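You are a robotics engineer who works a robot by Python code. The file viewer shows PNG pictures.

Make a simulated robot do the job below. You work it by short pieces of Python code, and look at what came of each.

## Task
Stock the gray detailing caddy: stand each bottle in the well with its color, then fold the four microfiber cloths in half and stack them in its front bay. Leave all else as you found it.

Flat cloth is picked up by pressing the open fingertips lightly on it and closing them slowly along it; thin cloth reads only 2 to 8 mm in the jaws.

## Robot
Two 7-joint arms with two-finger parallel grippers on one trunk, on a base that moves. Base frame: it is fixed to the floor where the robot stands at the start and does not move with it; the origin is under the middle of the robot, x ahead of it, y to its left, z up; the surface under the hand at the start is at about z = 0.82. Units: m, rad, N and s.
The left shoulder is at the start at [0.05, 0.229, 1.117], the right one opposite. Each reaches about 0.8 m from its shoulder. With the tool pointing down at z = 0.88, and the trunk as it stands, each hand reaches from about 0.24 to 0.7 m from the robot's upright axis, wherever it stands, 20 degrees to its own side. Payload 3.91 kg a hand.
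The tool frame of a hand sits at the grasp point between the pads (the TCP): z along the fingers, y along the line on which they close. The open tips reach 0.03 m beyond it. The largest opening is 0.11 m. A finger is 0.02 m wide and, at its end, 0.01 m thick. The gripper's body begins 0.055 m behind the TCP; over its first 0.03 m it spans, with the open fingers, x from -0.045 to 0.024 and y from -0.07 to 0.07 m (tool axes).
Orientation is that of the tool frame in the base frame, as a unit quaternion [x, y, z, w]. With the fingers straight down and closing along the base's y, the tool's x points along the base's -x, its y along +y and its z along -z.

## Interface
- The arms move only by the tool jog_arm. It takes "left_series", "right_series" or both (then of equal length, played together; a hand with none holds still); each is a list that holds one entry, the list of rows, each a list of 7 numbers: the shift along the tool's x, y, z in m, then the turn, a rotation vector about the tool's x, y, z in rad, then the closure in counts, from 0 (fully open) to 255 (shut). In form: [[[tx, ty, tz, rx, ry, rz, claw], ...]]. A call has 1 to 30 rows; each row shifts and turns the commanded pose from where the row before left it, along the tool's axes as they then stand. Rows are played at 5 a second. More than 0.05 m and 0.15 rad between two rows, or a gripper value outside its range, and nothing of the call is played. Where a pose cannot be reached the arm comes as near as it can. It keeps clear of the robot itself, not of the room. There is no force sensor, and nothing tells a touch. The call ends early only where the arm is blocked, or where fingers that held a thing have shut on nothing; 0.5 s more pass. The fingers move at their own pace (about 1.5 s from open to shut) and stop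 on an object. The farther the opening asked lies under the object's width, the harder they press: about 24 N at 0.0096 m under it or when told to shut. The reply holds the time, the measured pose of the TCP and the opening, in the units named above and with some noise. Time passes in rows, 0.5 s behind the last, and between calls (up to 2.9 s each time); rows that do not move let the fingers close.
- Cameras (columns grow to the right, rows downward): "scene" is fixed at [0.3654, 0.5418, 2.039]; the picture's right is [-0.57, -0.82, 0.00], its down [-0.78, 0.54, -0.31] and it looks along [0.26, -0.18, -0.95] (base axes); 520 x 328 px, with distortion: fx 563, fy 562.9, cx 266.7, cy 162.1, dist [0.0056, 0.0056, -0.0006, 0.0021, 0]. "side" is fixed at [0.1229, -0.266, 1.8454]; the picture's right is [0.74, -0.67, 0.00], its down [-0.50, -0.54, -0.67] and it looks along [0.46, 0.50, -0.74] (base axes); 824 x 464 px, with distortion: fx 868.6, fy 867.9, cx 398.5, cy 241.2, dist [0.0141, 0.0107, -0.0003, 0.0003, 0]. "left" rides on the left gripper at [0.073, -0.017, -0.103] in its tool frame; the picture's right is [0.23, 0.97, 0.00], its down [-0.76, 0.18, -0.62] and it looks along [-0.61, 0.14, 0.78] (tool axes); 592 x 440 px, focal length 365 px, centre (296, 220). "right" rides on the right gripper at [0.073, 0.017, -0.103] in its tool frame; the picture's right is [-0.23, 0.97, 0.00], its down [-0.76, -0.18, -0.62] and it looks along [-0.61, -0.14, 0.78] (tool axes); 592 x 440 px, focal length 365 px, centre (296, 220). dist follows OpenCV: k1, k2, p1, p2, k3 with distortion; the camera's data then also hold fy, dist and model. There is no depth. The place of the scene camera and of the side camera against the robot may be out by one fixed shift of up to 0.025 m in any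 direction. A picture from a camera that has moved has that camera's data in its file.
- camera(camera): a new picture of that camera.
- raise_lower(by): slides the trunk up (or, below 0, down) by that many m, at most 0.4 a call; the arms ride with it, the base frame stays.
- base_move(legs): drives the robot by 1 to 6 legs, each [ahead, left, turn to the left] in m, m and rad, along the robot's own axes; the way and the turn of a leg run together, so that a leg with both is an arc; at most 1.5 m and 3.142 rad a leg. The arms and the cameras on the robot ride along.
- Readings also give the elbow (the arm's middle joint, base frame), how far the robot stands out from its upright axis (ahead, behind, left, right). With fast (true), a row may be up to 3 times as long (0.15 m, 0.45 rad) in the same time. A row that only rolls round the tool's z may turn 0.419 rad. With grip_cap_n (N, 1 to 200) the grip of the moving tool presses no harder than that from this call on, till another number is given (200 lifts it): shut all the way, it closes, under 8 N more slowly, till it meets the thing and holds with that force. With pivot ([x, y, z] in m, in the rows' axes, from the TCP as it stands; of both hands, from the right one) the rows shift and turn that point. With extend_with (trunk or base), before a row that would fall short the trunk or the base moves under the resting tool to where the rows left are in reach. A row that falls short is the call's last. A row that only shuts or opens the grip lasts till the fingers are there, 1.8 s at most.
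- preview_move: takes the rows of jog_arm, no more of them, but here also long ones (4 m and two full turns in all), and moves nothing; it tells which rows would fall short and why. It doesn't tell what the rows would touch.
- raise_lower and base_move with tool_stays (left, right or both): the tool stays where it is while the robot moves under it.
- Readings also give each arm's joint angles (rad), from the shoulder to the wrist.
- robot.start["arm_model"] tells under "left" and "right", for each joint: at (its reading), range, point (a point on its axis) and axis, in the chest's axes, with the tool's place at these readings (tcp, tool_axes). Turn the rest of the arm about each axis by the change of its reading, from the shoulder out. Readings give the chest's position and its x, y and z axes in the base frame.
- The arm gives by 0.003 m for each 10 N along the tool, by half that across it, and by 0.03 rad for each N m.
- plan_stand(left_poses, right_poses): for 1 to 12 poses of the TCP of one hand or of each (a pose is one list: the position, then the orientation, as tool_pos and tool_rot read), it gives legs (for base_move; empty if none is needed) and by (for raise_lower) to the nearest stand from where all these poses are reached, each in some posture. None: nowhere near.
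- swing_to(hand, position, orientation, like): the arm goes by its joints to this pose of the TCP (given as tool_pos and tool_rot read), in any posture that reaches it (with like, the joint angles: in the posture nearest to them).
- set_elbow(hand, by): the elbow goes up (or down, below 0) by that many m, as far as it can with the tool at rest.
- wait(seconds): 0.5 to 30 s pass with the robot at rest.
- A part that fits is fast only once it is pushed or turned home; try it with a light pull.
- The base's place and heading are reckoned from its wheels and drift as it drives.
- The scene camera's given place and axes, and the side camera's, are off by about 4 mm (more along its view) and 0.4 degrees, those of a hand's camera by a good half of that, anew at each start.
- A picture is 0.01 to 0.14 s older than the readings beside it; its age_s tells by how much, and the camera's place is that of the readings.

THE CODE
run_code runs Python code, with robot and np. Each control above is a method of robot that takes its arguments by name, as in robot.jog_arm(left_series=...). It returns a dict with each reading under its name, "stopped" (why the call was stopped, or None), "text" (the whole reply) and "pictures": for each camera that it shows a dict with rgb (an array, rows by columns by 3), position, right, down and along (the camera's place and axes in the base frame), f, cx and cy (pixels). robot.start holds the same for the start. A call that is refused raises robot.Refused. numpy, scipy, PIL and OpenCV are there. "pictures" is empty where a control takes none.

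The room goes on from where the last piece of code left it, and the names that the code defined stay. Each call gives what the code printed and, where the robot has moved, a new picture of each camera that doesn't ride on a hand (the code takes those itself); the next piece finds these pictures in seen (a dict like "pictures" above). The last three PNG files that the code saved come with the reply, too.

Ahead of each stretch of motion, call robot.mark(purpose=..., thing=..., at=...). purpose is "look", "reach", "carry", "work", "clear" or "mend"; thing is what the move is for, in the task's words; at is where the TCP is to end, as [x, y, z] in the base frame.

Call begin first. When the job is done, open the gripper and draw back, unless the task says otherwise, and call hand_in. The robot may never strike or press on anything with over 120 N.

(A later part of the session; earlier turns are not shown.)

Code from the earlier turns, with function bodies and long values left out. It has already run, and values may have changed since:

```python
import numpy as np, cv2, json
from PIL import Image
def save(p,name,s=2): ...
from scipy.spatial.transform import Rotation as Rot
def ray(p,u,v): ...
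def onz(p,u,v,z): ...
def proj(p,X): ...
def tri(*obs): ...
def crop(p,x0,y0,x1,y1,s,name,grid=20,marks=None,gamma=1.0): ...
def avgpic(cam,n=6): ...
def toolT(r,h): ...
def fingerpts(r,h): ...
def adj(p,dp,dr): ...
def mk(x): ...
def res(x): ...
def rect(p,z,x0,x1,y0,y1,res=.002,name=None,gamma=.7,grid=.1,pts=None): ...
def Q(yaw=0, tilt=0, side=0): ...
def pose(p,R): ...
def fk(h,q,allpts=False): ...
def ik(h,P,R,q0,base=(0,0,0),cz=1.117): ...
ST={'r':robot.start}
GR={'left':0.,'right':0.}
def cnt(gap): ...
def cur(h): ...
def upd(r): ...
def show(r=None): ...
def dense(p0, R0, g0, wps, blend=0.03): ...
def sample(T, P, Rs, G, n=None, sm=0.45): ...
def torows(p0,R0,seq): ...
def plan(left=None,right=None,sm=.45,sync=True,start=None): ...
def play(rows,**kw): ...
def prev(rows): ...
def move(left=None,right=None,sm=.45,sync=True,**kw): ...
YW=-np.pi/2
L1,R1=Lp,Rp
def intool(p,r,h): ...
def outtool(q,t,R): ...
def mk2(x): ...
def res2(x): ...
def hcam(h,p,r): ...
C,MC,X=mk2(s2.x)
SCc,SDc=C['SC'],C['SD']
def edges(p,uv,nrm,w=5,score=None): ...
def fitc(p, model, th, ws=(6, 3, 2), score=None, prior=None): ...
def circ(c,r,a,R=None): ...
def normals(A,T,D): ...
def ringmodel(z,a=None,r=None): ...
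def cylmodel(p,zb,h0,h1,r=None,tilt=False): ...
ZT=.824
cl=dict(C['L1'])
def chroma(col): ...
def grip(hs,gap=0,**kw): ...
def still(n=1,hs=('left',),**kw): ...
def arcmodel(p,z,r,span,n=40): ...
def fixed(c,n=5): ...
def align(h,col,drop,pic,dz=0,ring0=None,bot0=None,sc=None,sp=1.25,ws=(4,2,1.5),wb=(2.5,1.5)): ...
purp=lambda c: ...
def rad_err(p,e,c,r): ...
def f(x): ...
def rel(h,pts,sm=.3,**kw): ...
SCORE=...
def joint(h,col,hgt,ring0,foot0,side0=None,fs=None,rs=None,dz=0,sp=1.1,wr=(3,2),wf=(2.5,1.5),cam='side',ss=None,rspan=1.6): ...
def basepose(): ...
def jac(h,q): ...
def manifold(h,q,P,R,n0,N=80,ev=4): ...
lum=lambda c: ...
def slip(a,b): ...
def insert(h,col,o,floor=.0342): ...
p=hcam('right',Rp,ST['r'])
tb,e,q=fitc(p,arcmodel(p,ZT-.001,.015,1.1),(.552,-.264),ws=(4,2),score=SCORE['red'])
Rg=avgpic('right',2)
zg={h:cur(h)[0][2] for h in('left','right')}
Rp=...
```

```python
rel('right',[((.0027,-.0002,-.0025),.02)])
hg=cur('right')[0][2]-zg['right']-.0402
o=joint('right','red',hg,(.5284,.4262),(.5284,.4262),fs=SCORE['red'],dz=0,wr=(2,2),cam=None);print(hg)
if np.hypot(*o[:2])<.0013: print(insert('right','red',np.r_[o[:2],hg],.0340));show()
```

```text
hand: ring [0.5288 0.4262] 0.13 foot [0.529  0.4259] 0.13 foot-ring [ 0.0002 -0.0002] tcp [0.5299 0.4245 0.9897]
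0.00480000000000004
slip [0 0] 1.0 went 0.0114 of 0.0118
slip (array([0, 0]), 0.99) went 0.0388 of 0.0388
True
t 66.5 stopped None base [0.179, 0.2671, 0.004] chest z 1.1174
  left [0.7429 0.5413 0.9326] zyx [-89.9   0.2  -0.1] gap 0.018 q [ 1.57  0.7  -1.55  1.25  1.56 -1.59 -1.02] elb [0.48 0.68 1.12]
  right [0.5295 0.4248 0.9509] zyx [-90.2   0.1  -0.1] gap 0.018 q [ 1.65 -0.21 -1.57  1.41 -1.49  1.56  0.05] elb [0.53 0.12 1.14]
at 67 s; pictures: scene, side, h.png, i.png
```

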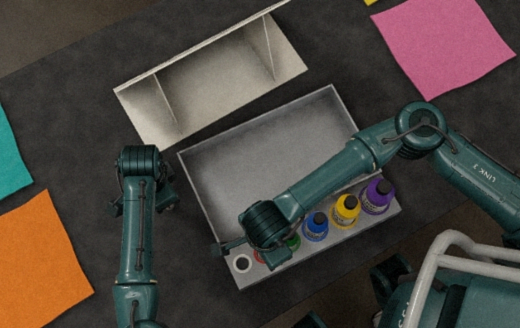

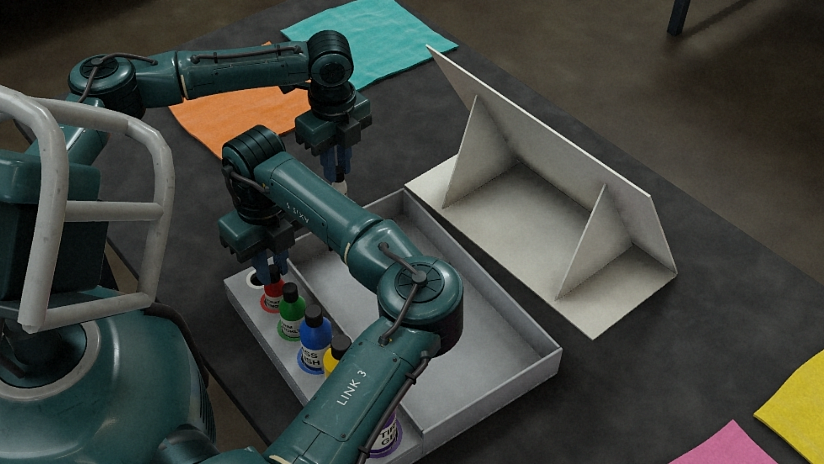

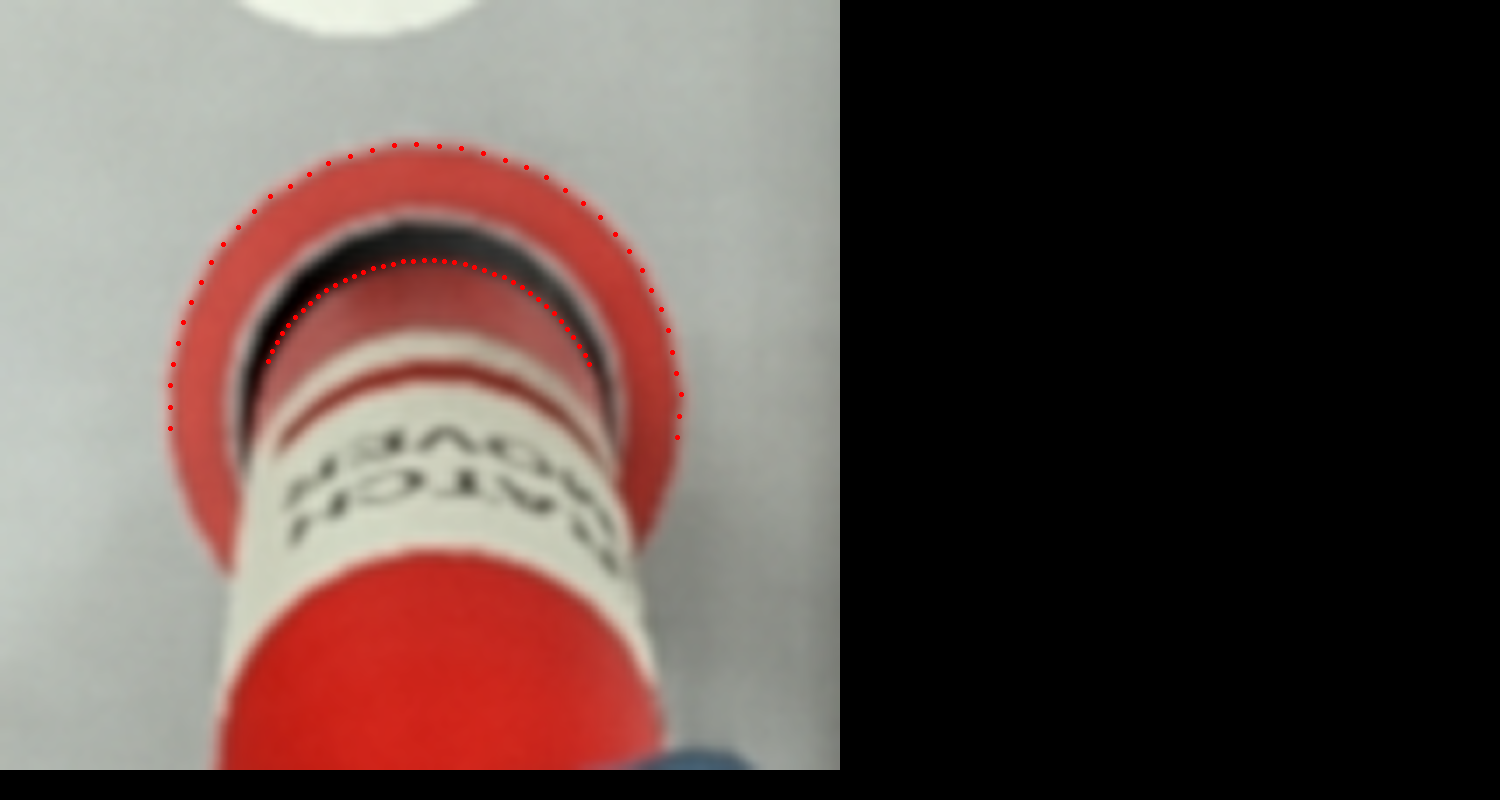

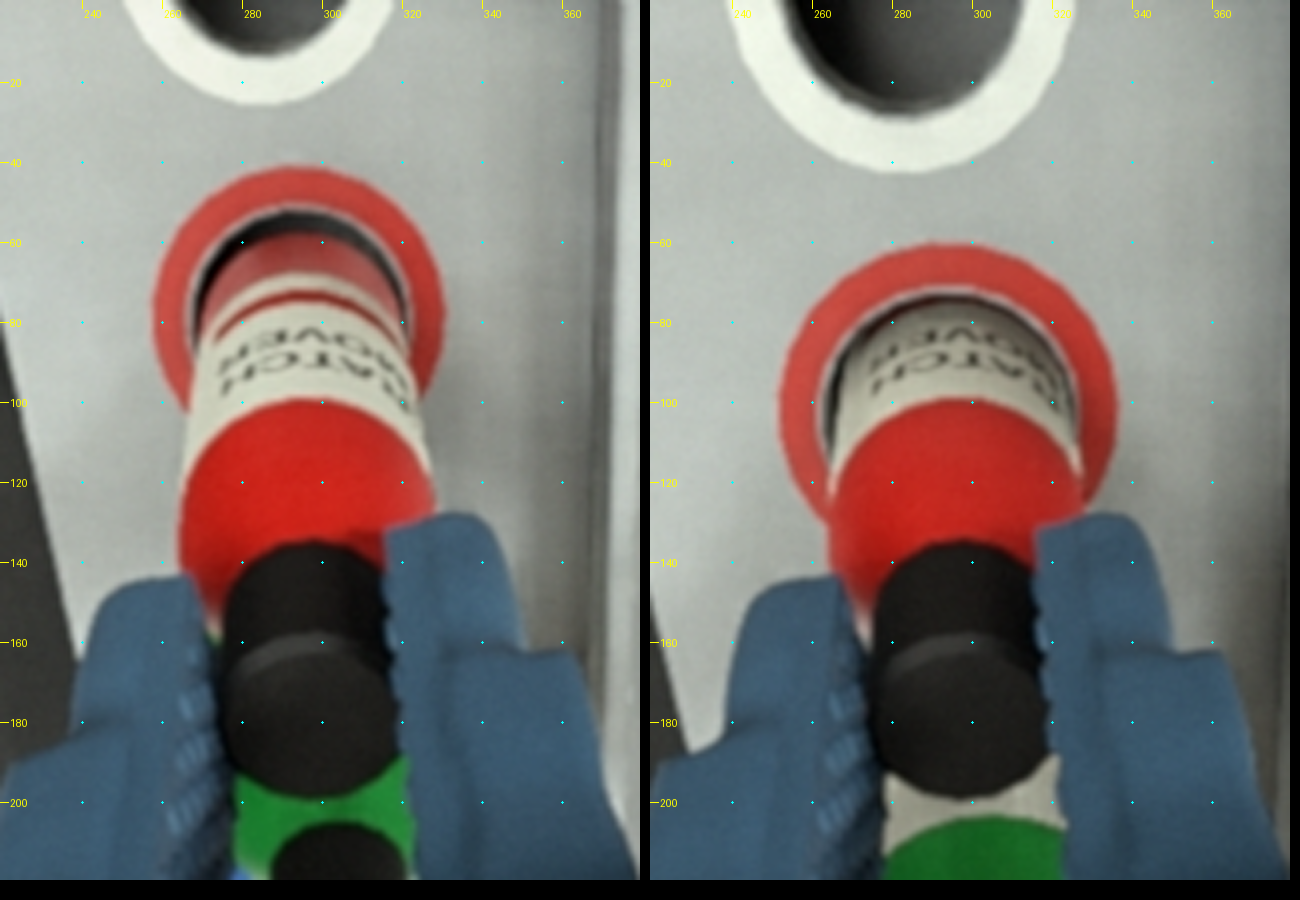

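```python
robot.mark(purpose='clear',thing='red bottle',at=[.66,.15,1.03])
grip(['right'],.04)
robot.mark(purpose='carry',thing='white bottle',at=[.5412,.477,.939])
pl=cur('left')[0];pr=cur('right')[0]
rows=plan(right=[(pr+[0,0,.055],None,None,.14),((.60,.35,1.03),None,None,.22),((.66,.15,1.03),Q(YW),.05,.22)],
   left=[(pl+[0,0,.05],None,None,.06),((.70,.545,1.003),None,None,.1),((.56,.52,1.003),None,None,.15),((.5412,.477,.998),Q(YW),None,.1),((.5412,.477,zg['left']+.0415+.005),None,None,.05)],sync=False)
t=prev(rows);print(t)
if t.startswith('every'):
    play(rows);show();Lp=avgpic('left',3);crop(Lp,200,0,390,200,5,'l.png',grid=20)
    t=cur('left')[0]
    o=joint('left','white',.005,t[:2],t[:2],fs=lum,rs=lum,dz=.003,sp=1.0,rspan=1.4,wr=(5,2))
```

```text
every row is in reach
t 71.2 stopped None base [0.179, 0.2671, 0.004] chest z 1.1178
  left [0.5414 0.4765 0.979 ] zyx [-89.9  -0.1   0.2] gap 0.018 q [ 1.66  0.99 -1.48  2.17  1.7  -1.67 -0.38] elb [0.41 0.75 1.13]
  right [0.6599 0.1509 1.0308] zyx [-89.8  -0.1   0.1] gap 0.0501 q [ 1.72  0.52 -1.45  1.58 -1.44  1.76 -0.5 ] elb [ 0.5  -0.1   1.16]
hand: ring [0.5411 0.4772] 0.1 foot [0.5421 0.4759] 0.06 foot-ring [ 0.001  -0.0013] tcp [0.5414 0.4765 0.979 ]
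side: ring moved [-0.0002  0.0006] foot-ring [ 0.0004 -0.003 ] 0.2  JOINT [ 0.0012 -0.0018  0.0032] 0.58
at 71 s; pictures: scene, side, l.png, h.png
```

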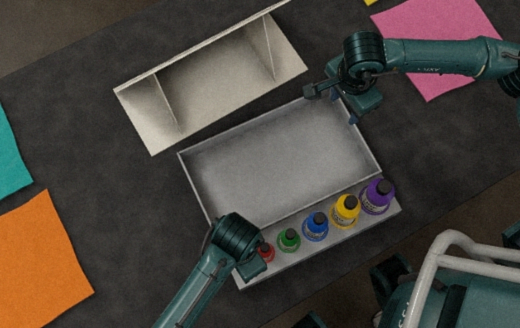

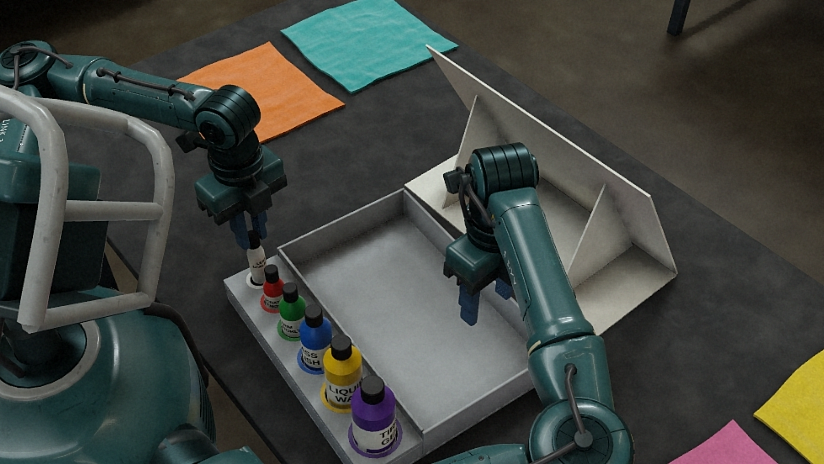

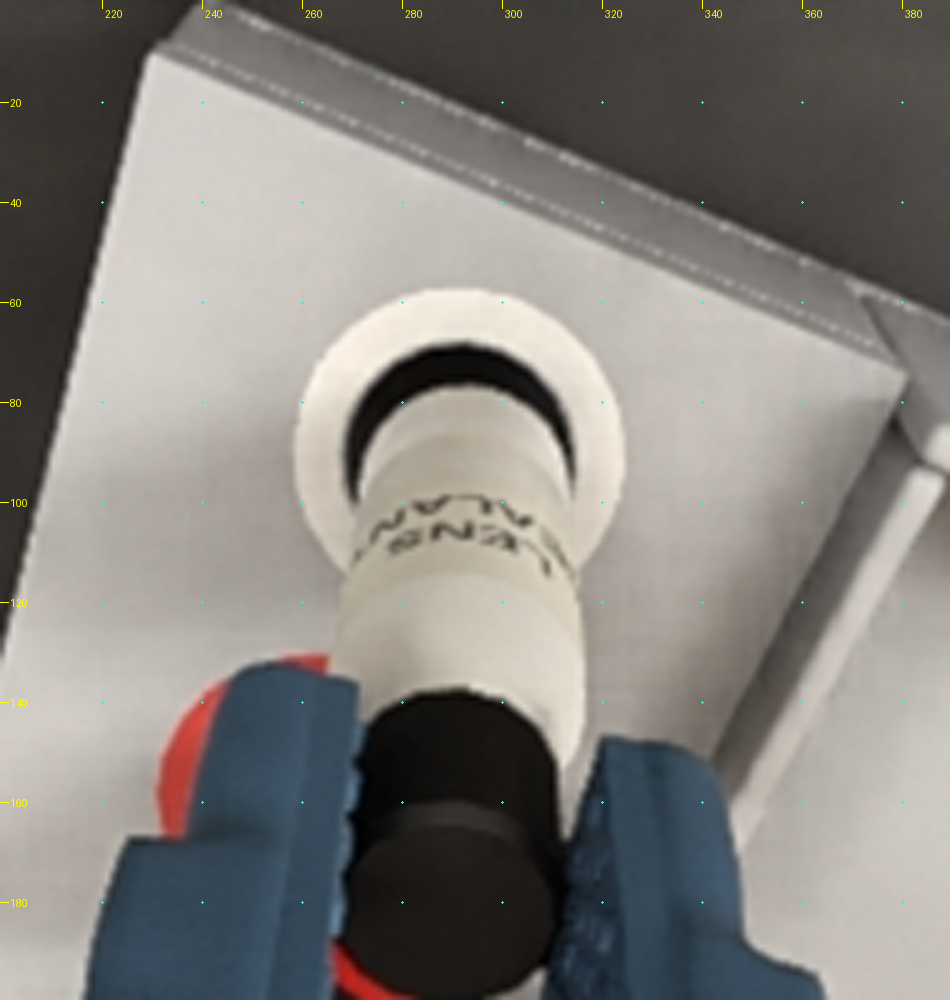

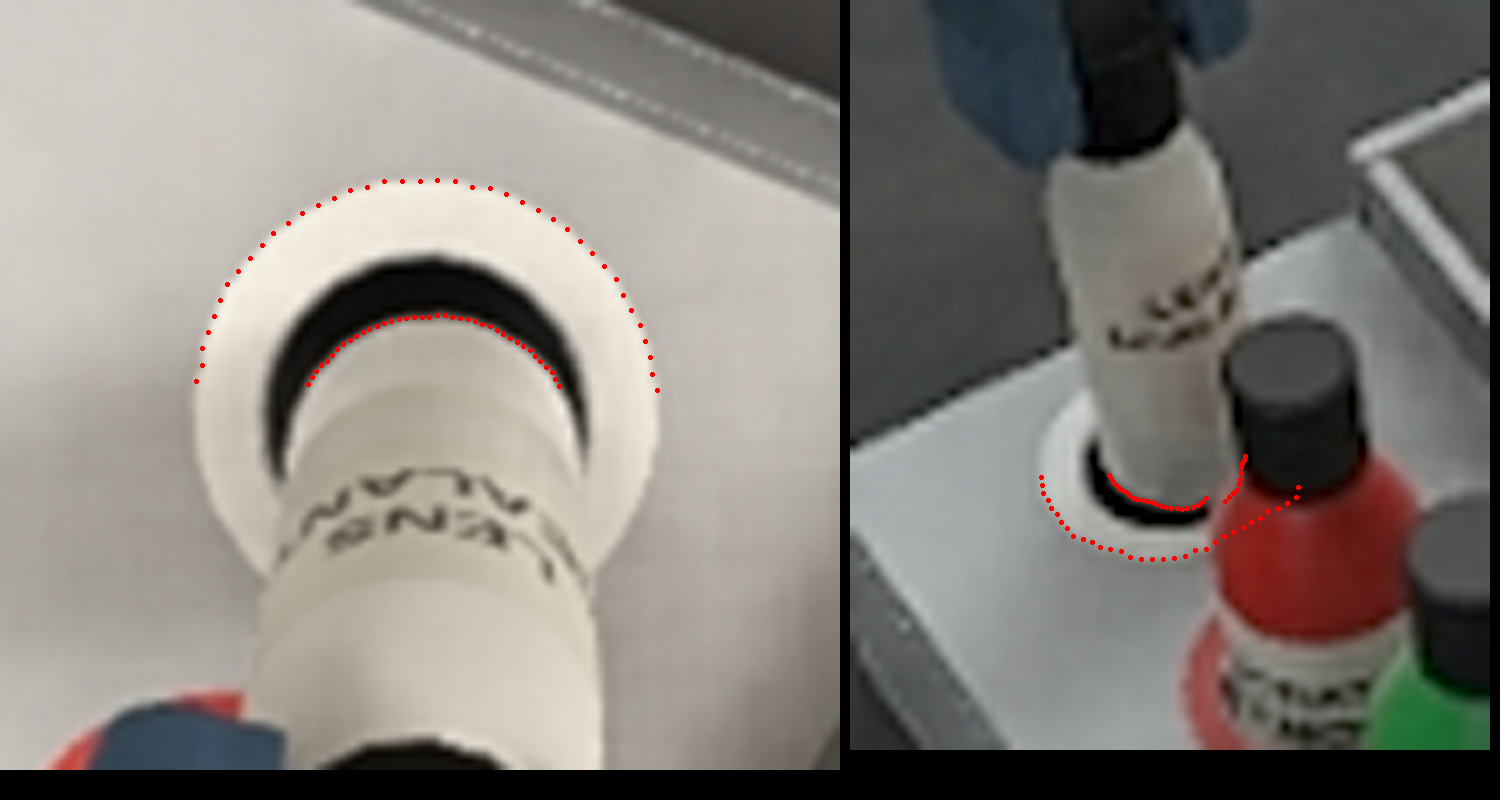

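```python
rel('left',[((-.001,.0015,-.001),.012)])
hg=cur('left')[0][2]-zg['left']-.042
o=joint('left','white',hg,(.5411,.4772),(.5411,.4772),fs=lum,rs=lum,dz=.003,wr=(2,2),cam=None,rspan=1.4);print(hg)
if np.hypot(*o[:2])<.0012: print(insert('left','white',np.r_[o[:2],hg],.0345));show()
```

```text
hand: ring [0.5412 0.4778] 0.12 foot [0.5411 0.4783] 0.05 foot-ring [-0.      0.0005] tcp [0.5404 0.4791 0.9779]
0.0033000000000000043
slip [0 0] 1.0 went 0.0099 of 0.0103
slip (array([0, 0]), 0.99) went 0.0373 of 0.0378
True
t 74.6 stopped None base [0.179, 0.2671, 0.004] chest z 1.1178
  left [0.5403 0.4783 0.9406] zyx [-89.9  -0.    0.2] gap 0.018 q [ 1.57  1.   -1.52  2.2   1.6  -1.61 -0.38] elb [0.41 0.75 1.12]
  right [0.6599 0.1508 1.0307] zyx [-89.8  -0.1   0.1] gap 0.0501 q [ 1.72  0.52 -1.45  1.58 -1.44  1.76 -0.5 ] elb [ 0.5  -0.1   1.16]
at 75 s; pictures: scene, side, h.png, i.png
```

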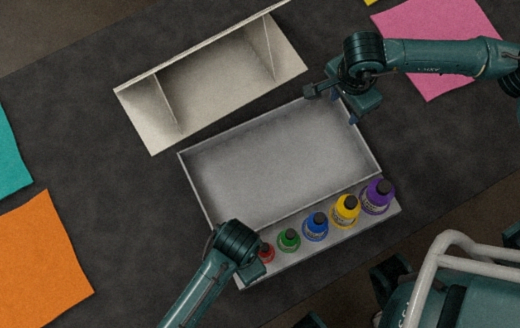

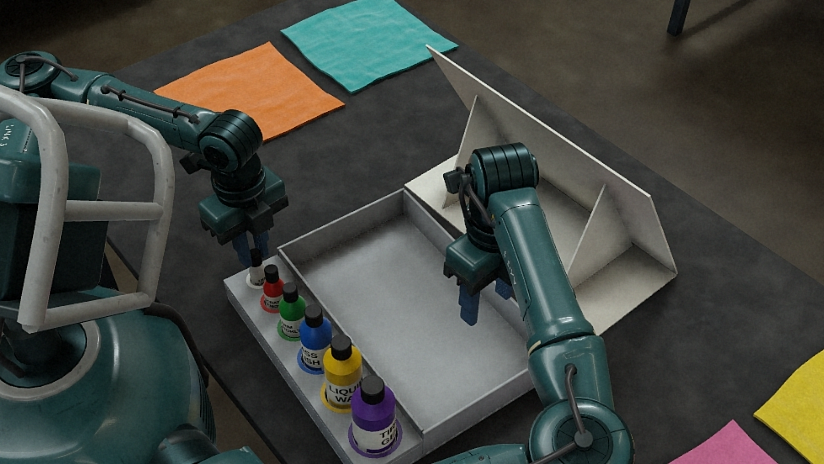

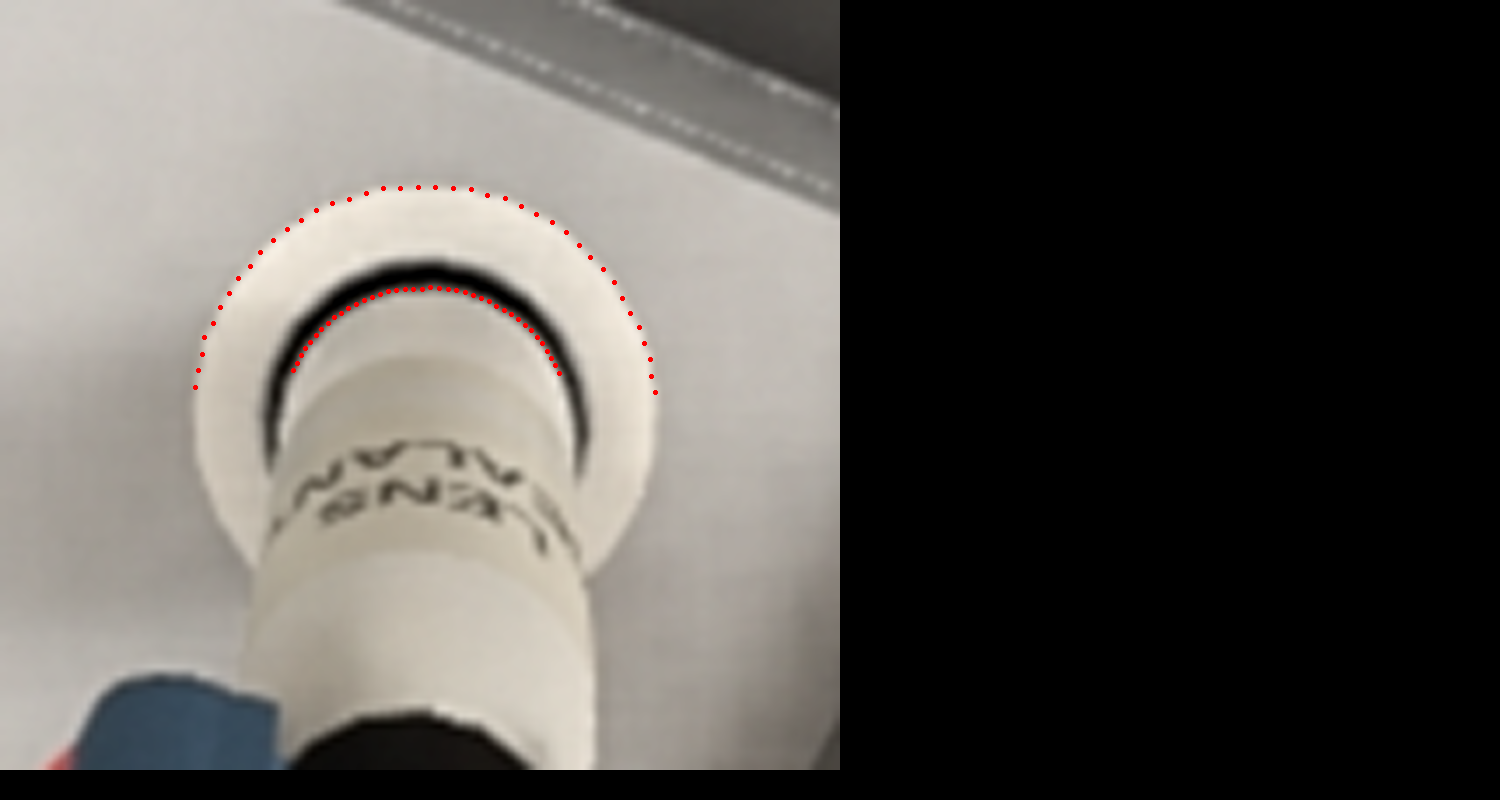

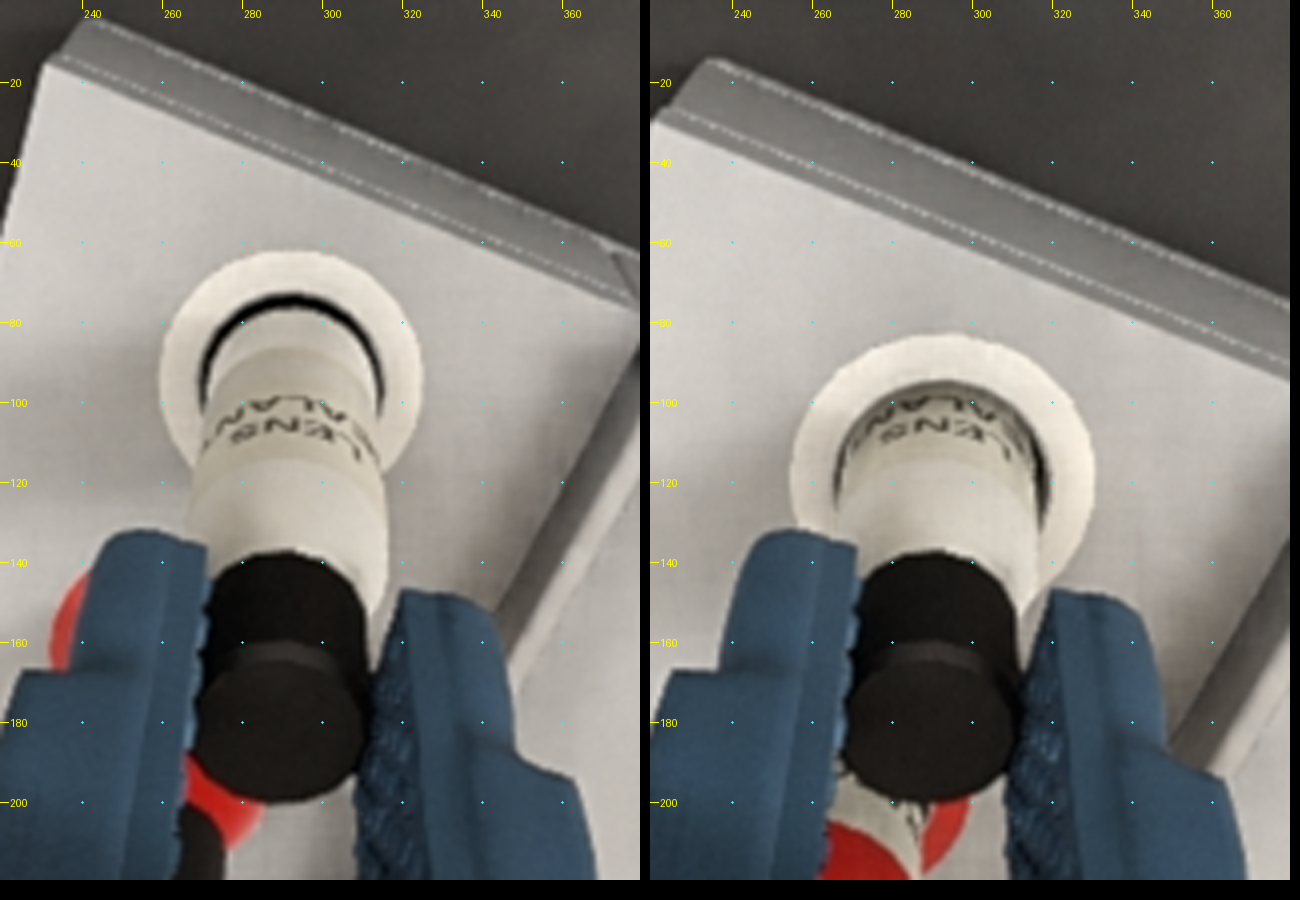

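```python
ZC=.829
CL={'orange':[X['or_nr'],onz(SDc,153,90.5,ZC),onz(SDc,268.7,40.5,ZC),X['or_fr']],
    'teal':[X['te_nr'],onz(SDc,279.5,29.7,ZC),None,onz(SDc,458.3,45.3,ZC)],
    'pink':[onz(SCc,516.6,54.3,ZC),X['pk_nl'],X['pk_fl'],None]}
for k,v in CL.items():
    print(k,v,[round(np.linalg.norm(v[i]-v[(i+1)%4]),3) for i in range(4) if v[i] is not None and v[(i+1)%4] is not None])
print('stands out',ST['r']['stands out'])
for nm,u,v in (('wheel',112,5),('wheel',115,42),('wheel front',168,8),('other',150,120),('knee',140,70),('knee',140,110),('torso',0,70),('torso',0,150)):
    print(nm,[(onz(cl,u,v,z)[:2]-[.179,.267]).round(2) for z in(.05,.15,.3,.5,.7,.9)])
def SQ(c,yaw=0,sep=.2,z=.86):
    d=Rot.from_euler('z',yaw).apply([0,sep/2,0]);c=np.array([c[0],c[1],z])
    return [pose(c+d,Q(YW+yaw))],[pose(c-d,Q(YW+yaw))]
for nm,c,yaw in (('pink',(.735,-.225),-.08),('orange',(.80,.885),-.05),('teal',(1.09,.885),-1.62),('teal far',(1.09,.885),3.09),('yellow',(1.02,-.265),1.5),('yellow far',(1.02,-.265),3.06),('bay near',(.62,.31),-.145),('bay far',(.77,.29),-.145)):
    l,r_=SQ(c,yaw);print(nm,robot.plan_stand(left_poses=l,right_poses=r_)['text'].replace('\n',' '))
crop(L1,0,0,200,260,4.5,'a.png',gamma=.7)
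```

```text
orange [array([0.6677, 0.7669, 0.8293]), array([0.6829, 1.0166, 0.829 ]), array([0.9406, 1.0013, 0.829 ]), array([0.9239, 0.7446, 0.829 ])] [np.float64(0.25), np.float64(0.258), np.float64(0.257), np.float64(0.257)]
teal [array([0.9536, 0.7625, 0.8291]), array([0.9796, 1.0171, 0.829 ]), None, array([1.2095, 0.7336, 0.829 ])] [np.float64(0.256), np.float64(0.258)]
pink [array([ 0.5918, -0.3414,  0.829 ]), array([ 0.6166, -0.0842,  0.829 ]), array([ 0.8739, -0.1131,  0.829 ]), None] [np.float64(0.258), np.float64(0.259)]
stands out [0.54, 0.3, 0.54, 0.43]
wheel [array([-0.1 ,  0.16]), array([-0.06,  0.19]), array([-0.  ,  0.22]), array([0.08, 0.27]), array([0.16, 0.32]), array([0.24, 0.36])]
wheel [array([-0.1 ,  0.07]), array([-0.06,  0.11]), array([-0.  ,  0.15]), array([0.08, 0.22]), array([0.16, 0.28]), array([0.24, 0.34])]
wheel front [array([0.04, 0.19]), array([0.06, 0.21]), array([0.1 , 0.24]), array([0.16, 0.28]), array([0.21, 0.33]), array([0.27, 0.37])]
other [array([-0.01, -0.13]), array([ 0.02, -0.08]), array([ 0.07, -0.01]), array([0.13, 0.1 ]), array([0.19, 0.2 ]), array([0.25, 0.3 ])]
knee [array([-0.04,  0.01]), array([-0.  ,  0.05]), array([0.05, 0.11]), array([0.11, 0.18]), array([0.18, 0.26]), array([0.25, 0.33])]
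knee [array([-0.04, -0.11]), array([-0.01, -0.06]), array([0.04, 0.01]), array([0.11, 0.11]), array([0.18, 0.21]), array([0.25, 0.31])]
torso [array([-0.43, -0.08]), array([-0.36, -0.03]), array([-0.25,  0.04]), array([-0.11,  0.13]), array([0.03, 0.22]), array([0.17, 0.31])]
torso [array([-0.49, -0.35]), array([-0.42, -0.28]), array([-0.3 , -0.17]), array([-0.15, -0.03]), array([0.  , 0.11]), array([0.15, 0.25])]
pink legs: [[0.0, -0.375, 0.0]] by: 0.0
orange legs: [[0.075, 0.525, 0.0]] by: -0.1
teal legs: [[0.9, 1.2, 0.0], [0.0, 0.0, -1.571]] by: -0.1
teal far legs: None by: None
yellow legs: [[1.2, -0.525, 0.0], [0.0, 0.0, 0.262]] by: 0.0
yellow far legs: [[1.2, -0.525, 0.0]] by: 0.0
bay near legs: [] by: 0.0
bay far legs: [[0.075, 0.0, 0.0]] by: 0.0
at 75 s; pictures: scene, side, a.png
```

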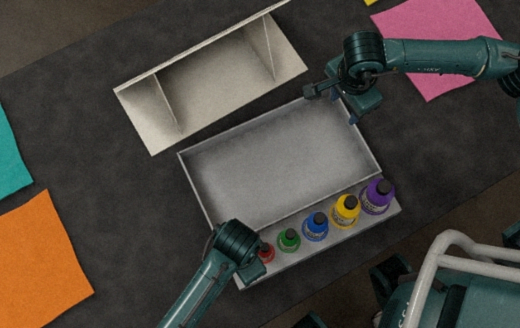

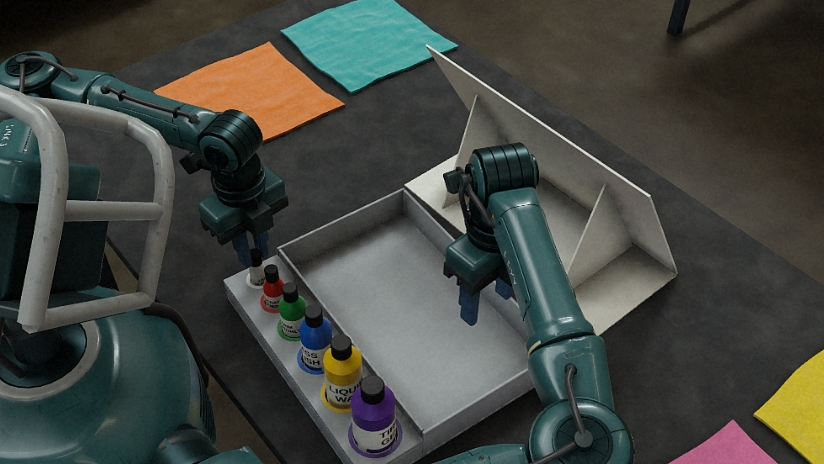

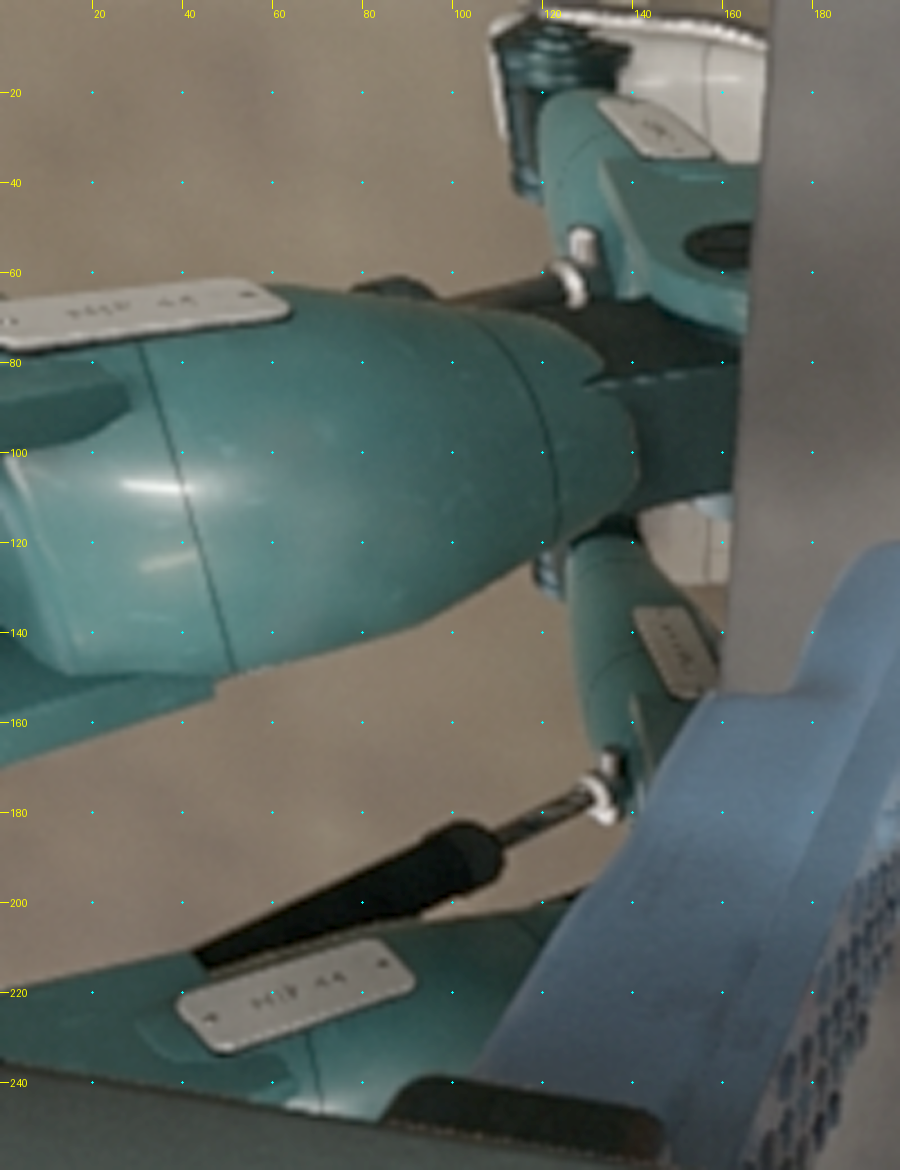

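```python
def leg_to(x,y,th,frm=None):
    b=frm if frm is not None else basepose();d=Rot.from_euler('z',-b[2]).apply([x-b[0],y-b[1],0])[:2];w=th-b[2]
    if abs(w)>1e-4: d=np.linalg.solve(np.array([[np.sin(w),-(1-np.cos(w))],[1-np.cos(w),np.sin(w)]])/w,d)
    return [float(d[0]),float(d[1]),float(w)]
def reframe(P,R,bt,bn=None):
    # pose wanted when the base is at bt -> same pose against the robot, at its present place
    bn=bn if bn is not None else basepose();Rz=Rot.from_euler('z',bn[2]-bt[2])
    return Rz.apply(np.array(P)-[bt[0],bt[1],0])+[bn[0],bn[1],0],Rz*R
pk=CL['pink'];pk[3]=pk[0]+pk[2]-pk[1]
def midline(c,half=.105):
    # c: near right, near left, far left, far right
    l=(c[1]+c[2])/2;r=(c[0]+c[3])/2;m=(l+r)/2;v=(l-r)/np.linalg.norm(l-r)
    return m+half*v,m-half*v,np.arctan2(v[1],v[0])-np.pi/2
gl,gr,yaw=midline(pk);print(gl,gr,yaw)
BT=(.185,-.09,-.145)
for h,g in(('left',gl),('right',gr)):
    for z in(.855,1.035): print(h,ik(h,[g[0],g[1],z],Q(YW+yaw),np.array(ST['r'][h+'_joint angles']),BT))
robot.mark(purpose='clear',thing='white bottle',at=[.54,.478,.99])
grip(['left'],.04)
robot.mark(purpose='reach',thing='pink cloth',at=[float(gl[0]),float(gl[1]),.857])
PL,RL=reframe([gl[0],gl[1],.975],Q(YW+yaw),BT);PR,RR=reframe([gr[0],gr[1],.975],Q(YW+yaw),BT);print(PL,PR)
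pl=cur('left')[0]
rows=plan(left=[(pl+[0,0,.045],None,None,.12),((.63,.45,1.0),None,None,.2),(PL,RL,.05,.2)],right=[(PR,RR,.05,.1)])
t=prev(rows);print(t)
if t.startswith('every'):
    play(rows);show();SCb=fixed('scene');SDb=fixed('side')
    r=upd(robot.base_move(legs=[leg_to(*BT)]));show()
    Lp=hcam('left',avgpic('left',3),ST['r']);Rp=hcam('right',avgpic('right',3),ST['r'])
    crop(Lp,0,0,592,330,2,'l.png',grid=40,marks=proj(Lp,pk));crop(Rp,0,0,592,330,2,'r.png',grid=40,marks=proj(Rp,pk))
```

```text
[ 0.7429 -0.1227  0.829 ] [ 0.7228 -0.3318  0.829 ] -0.09622159114382023
left (array([ 1.4475,  0.1939, -1.6038,  1.0862,  1.4896, -1.4645, -0.6231]), np.float64(2.9197030695066157e-06), np.float64(5.6571598249689335e-06))
left (array([ 1.7366,  0.175 , -1.4856,  1.043 ,  1.6558, -1.7509, -0.6391]), np.float64(3.167557005380421e-06), np.float64(6.9236692560220455e-06))
right (array([ 1.4513,  0.4595, -1.6044,  1.198 , -1.6394,  1.4514, -0.8752]), np.float64(1.035467861434181e-06), np.float64(1.5331055431127567e-06))
right (array([ 1.7305,  0.4399, -1.4856,  1.1579, -1.4982,  1.7686, -0.8882]), np.float64(1.1335226125897612e-06), np.float64(2.396623440662947e-06))
[0.7356 0.3176 0.975 ] [0.7467 0.1078 0.975 ]
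every row is in reach
t 77.8 stopped None base [0.179, 0.2671, 0.004] chest z 1.1174
  left [0.735  0.3159 0.9747] zyx [-87.1   0.   -0.5] gap 0.0501 q [ 1.65  0.19 -1.54  1.08  1.62 -1.65 -0.62] elb [0.53 0.54 1.14]
  right [0.7465 0.1081 0.9749] zyx [-87.2  -0.2  -0. ] gap 0.0501 q [ 1.63  0.46 -1.51  1.2  -1.56  1.67 -0.87] elb [ 0.51 -0.08  1.14]
t 81.5 stopped None base [0.182, -0.0862, -0.142] chest z 1.1173
  left [ 0.7433 -0.1206  0.9747] zyx [-95.5  -0.   -0.3] gap 0.0501 q [ 1.65  0.19 -1.54  1.09  1.62 -1.65 -0.62] elb [0.58 0.13 1.14]
  right [ 0.7243 -0.3294  0.9751] zyx [-95.6  -0.2   0. ] gap 0.0501 q [ 1.63  0.46 -1.51  1.2  -1.56  1.67 -0.87] elb [ 0.47 -0.48  1.14]
at 82 s; pictures: scene, side, l.png, r.png
```

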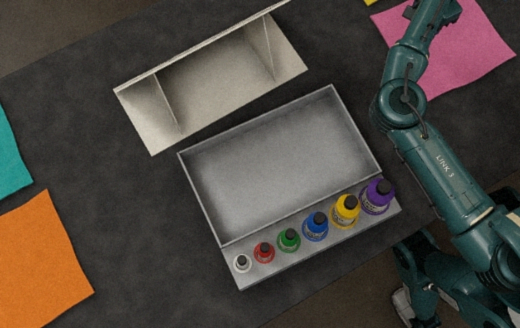

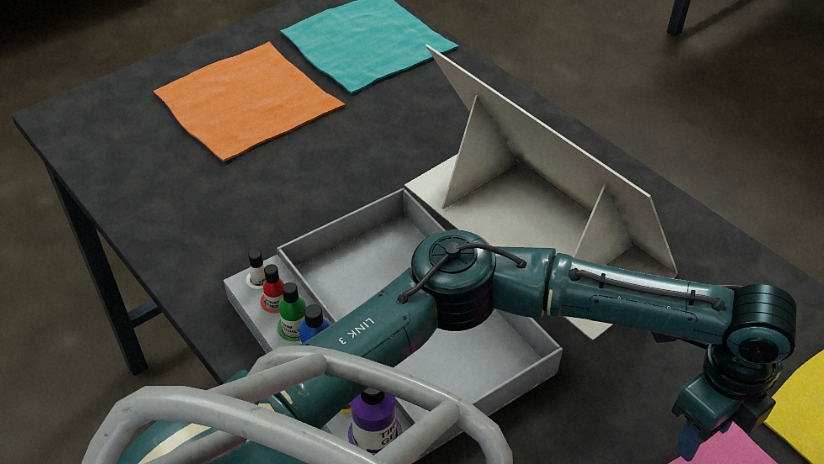

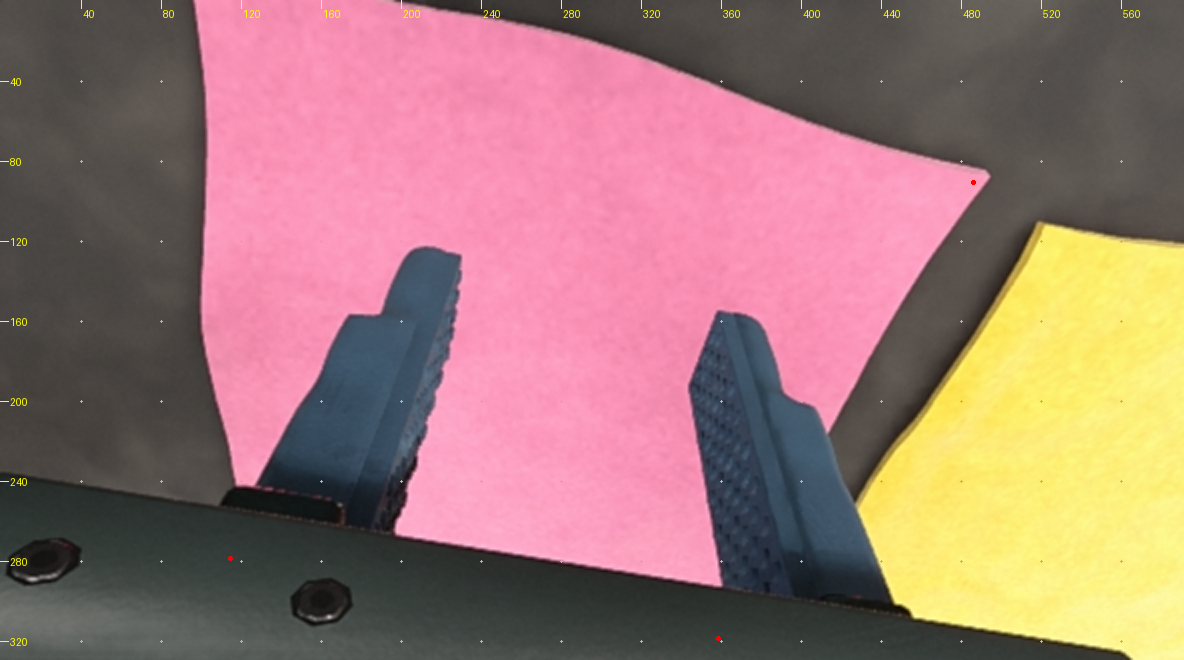

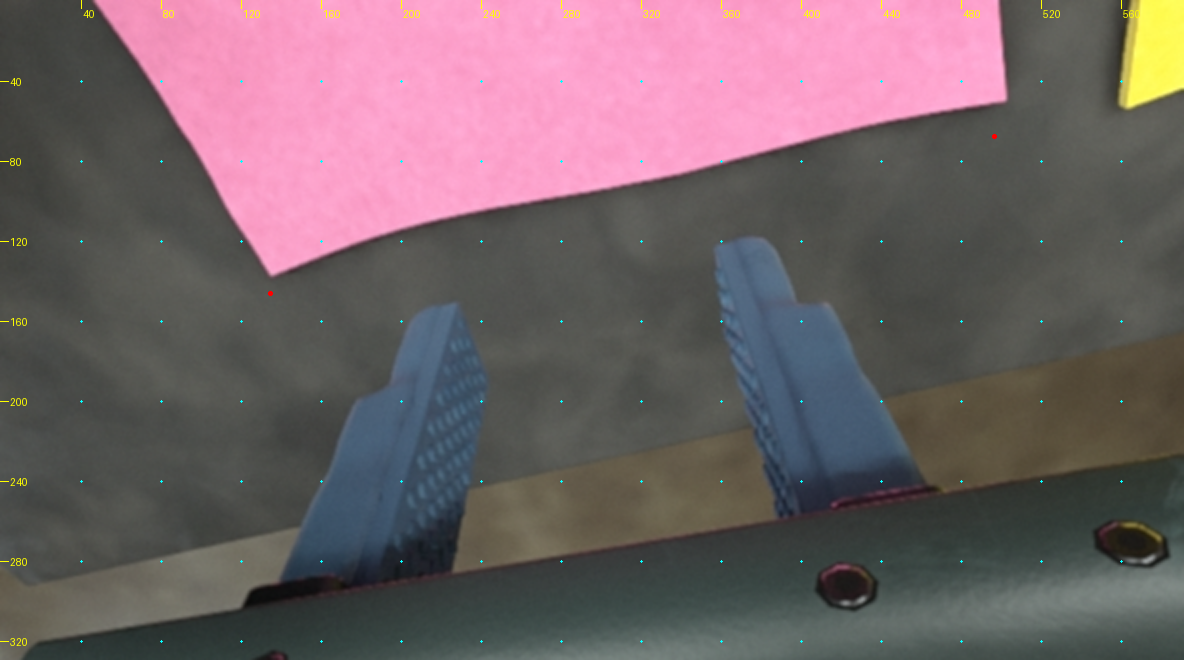

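```python
def two(ps,z,x0,x1,y0,y1,res,name,pts=None,grid=.05,gamma=.9):
    Is=[rect(p,z,x0,x1,y0,y1,res,None,gamma,grid,pts) for p in ps]
    I=Image.new('RGB',(sum(i.width+10 for i in Is),Is[0].height));x=0
    for i in Is: I.paste(i,(x,0));x+=i.width+10
    I.save(name)
two([Lp,Rp],.830,.55,.95,-.42,-.04,.00055,'a.png',pts=[cur('left')[0],cur('right')[0]])
print(onz(Lp,494,87,.831),onz(Rp,134.5,137.5,.829),onz(Rp,502.3,50,.829),'yellow',onz(Rp,562.5,54,.829),onz(Lp,521,111,.831))
```

```text
[ 0.8768 -0.1093  0.831 ] [ 0.5959 -0.3354  0.829 ] [ 0.8525 -0.3599  0.829 ] yellow [ 0.889 -0.375  0.829] [ 0.9031 -0.1224  0.831 ]
at 82 s; pictures: a.png
```

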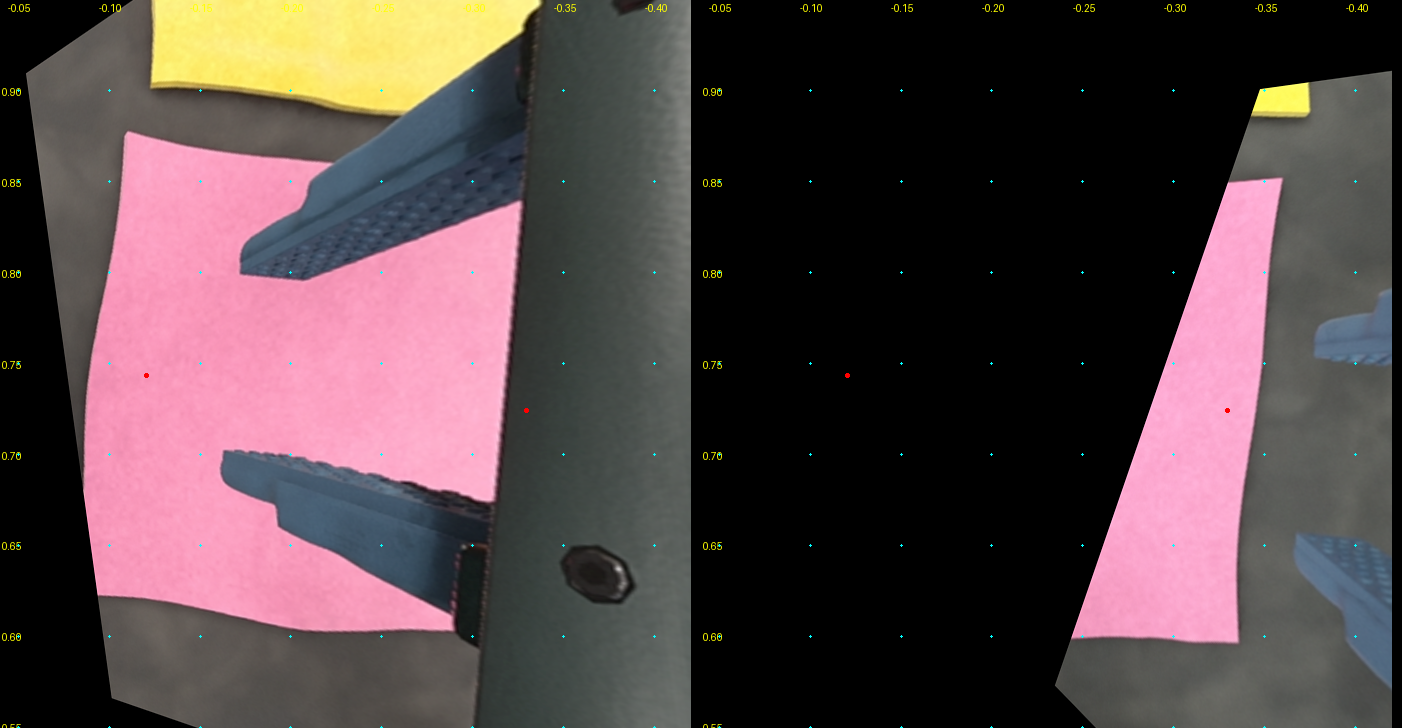

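```python
yaw=-.1;RQ=Q(YW+yaw)
gl=np.array([.746,-.115,.864]);gr=np.array([.7265,-.320,.862])
move(left=[(gl+[0,0,.03],RQ,None,.12),(gl,None,None,.05)],right=[(gr+[0,0,.03],RQ,None,.12),(gr,None,None,.05)]);show()
def touch(hs,step=.002,maxn=5,lag=.0009):
    z0={h:cur(h)[0][2] for h in hs};c={h:0 for h in hs};done=set()
    for i in range(maxn):
        act=[h for h in hs if h not in done]
        if not act:break
        play({h:[[*map(float,cur(h)[1].inv().apply([0,0,-step])),0,0,0,GR[h]]] for h in act})
        for h in act:
            c[h]+=step;l=c[h]-(z0[h]-cur(h)[0][2]);print(h,'z',cur(h)[0][2],'lag',round(l,4))
            if l>lag:done.add(h)
    return done
touch(['left','right'],.0025,4);show()
Lp=hcam('left',avgpic('left',2),ST['r']);Rp=hcam('right',avgpic('right',2),ST['r'])
crop(Lp,0,0,592,330,2,'l.png',grid=0);crop(Rp,0,0,592,330,2,'r.png',grid=0)
```

```text
t 83.6 stopped None base [0.182, -0.0863, -0.142] chest z 1.1172
  left [ 0.7461 -0.1149  0.8639] zyx [-95.8   0.2  -0. ] gap 0.0501 q [ 1.48  0.2  -1.62  1.09  1.52 -1.47 -0.64] elb [0.58 0.13 1.09]
  right [ 0.7265 -0.3206  0.8624] zyx [-95.6  -0.2   0. ] gap 0.0501 q [ 1.45  0.44 -1.58  1.18 -1.65  1.48 -0.87] elb [ 0.47 -0.47  1.08]
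left z 0.8617 lag 0.0003
right z 0.859 lag -0.0009
left z 0.8592 lag 0.0003
right z 0.8573 lag -0.0001
left z 0.857 lag 0.0006
right z 0.8564 lag 0.0015
left z 0.8551 lag 0.0012
t 85.7 stopped None base [0.182, -0.0863, -0.142] chest z 1.1172
  left [ 0.7459 -0.115   0.8551] zyx [-95.7   0.2  -0. ] gap 0.0498 q [ 1.46  0.2  -1.63  1.07  1.51 -1.45 -0.65] elb [0.58 0.13 1.08]
  right [ 0.7264 -0.3208  0.8564] zyx [-95.6  -0.1   0.1] gap 0.0501 q [ 1.44  0.43 -1.58  1.17 -1.66  1.47 -0.87] elb [ 0.47 -0.47  1.08]
at 86 s; pictures: scene, side, l.png, r.png
```

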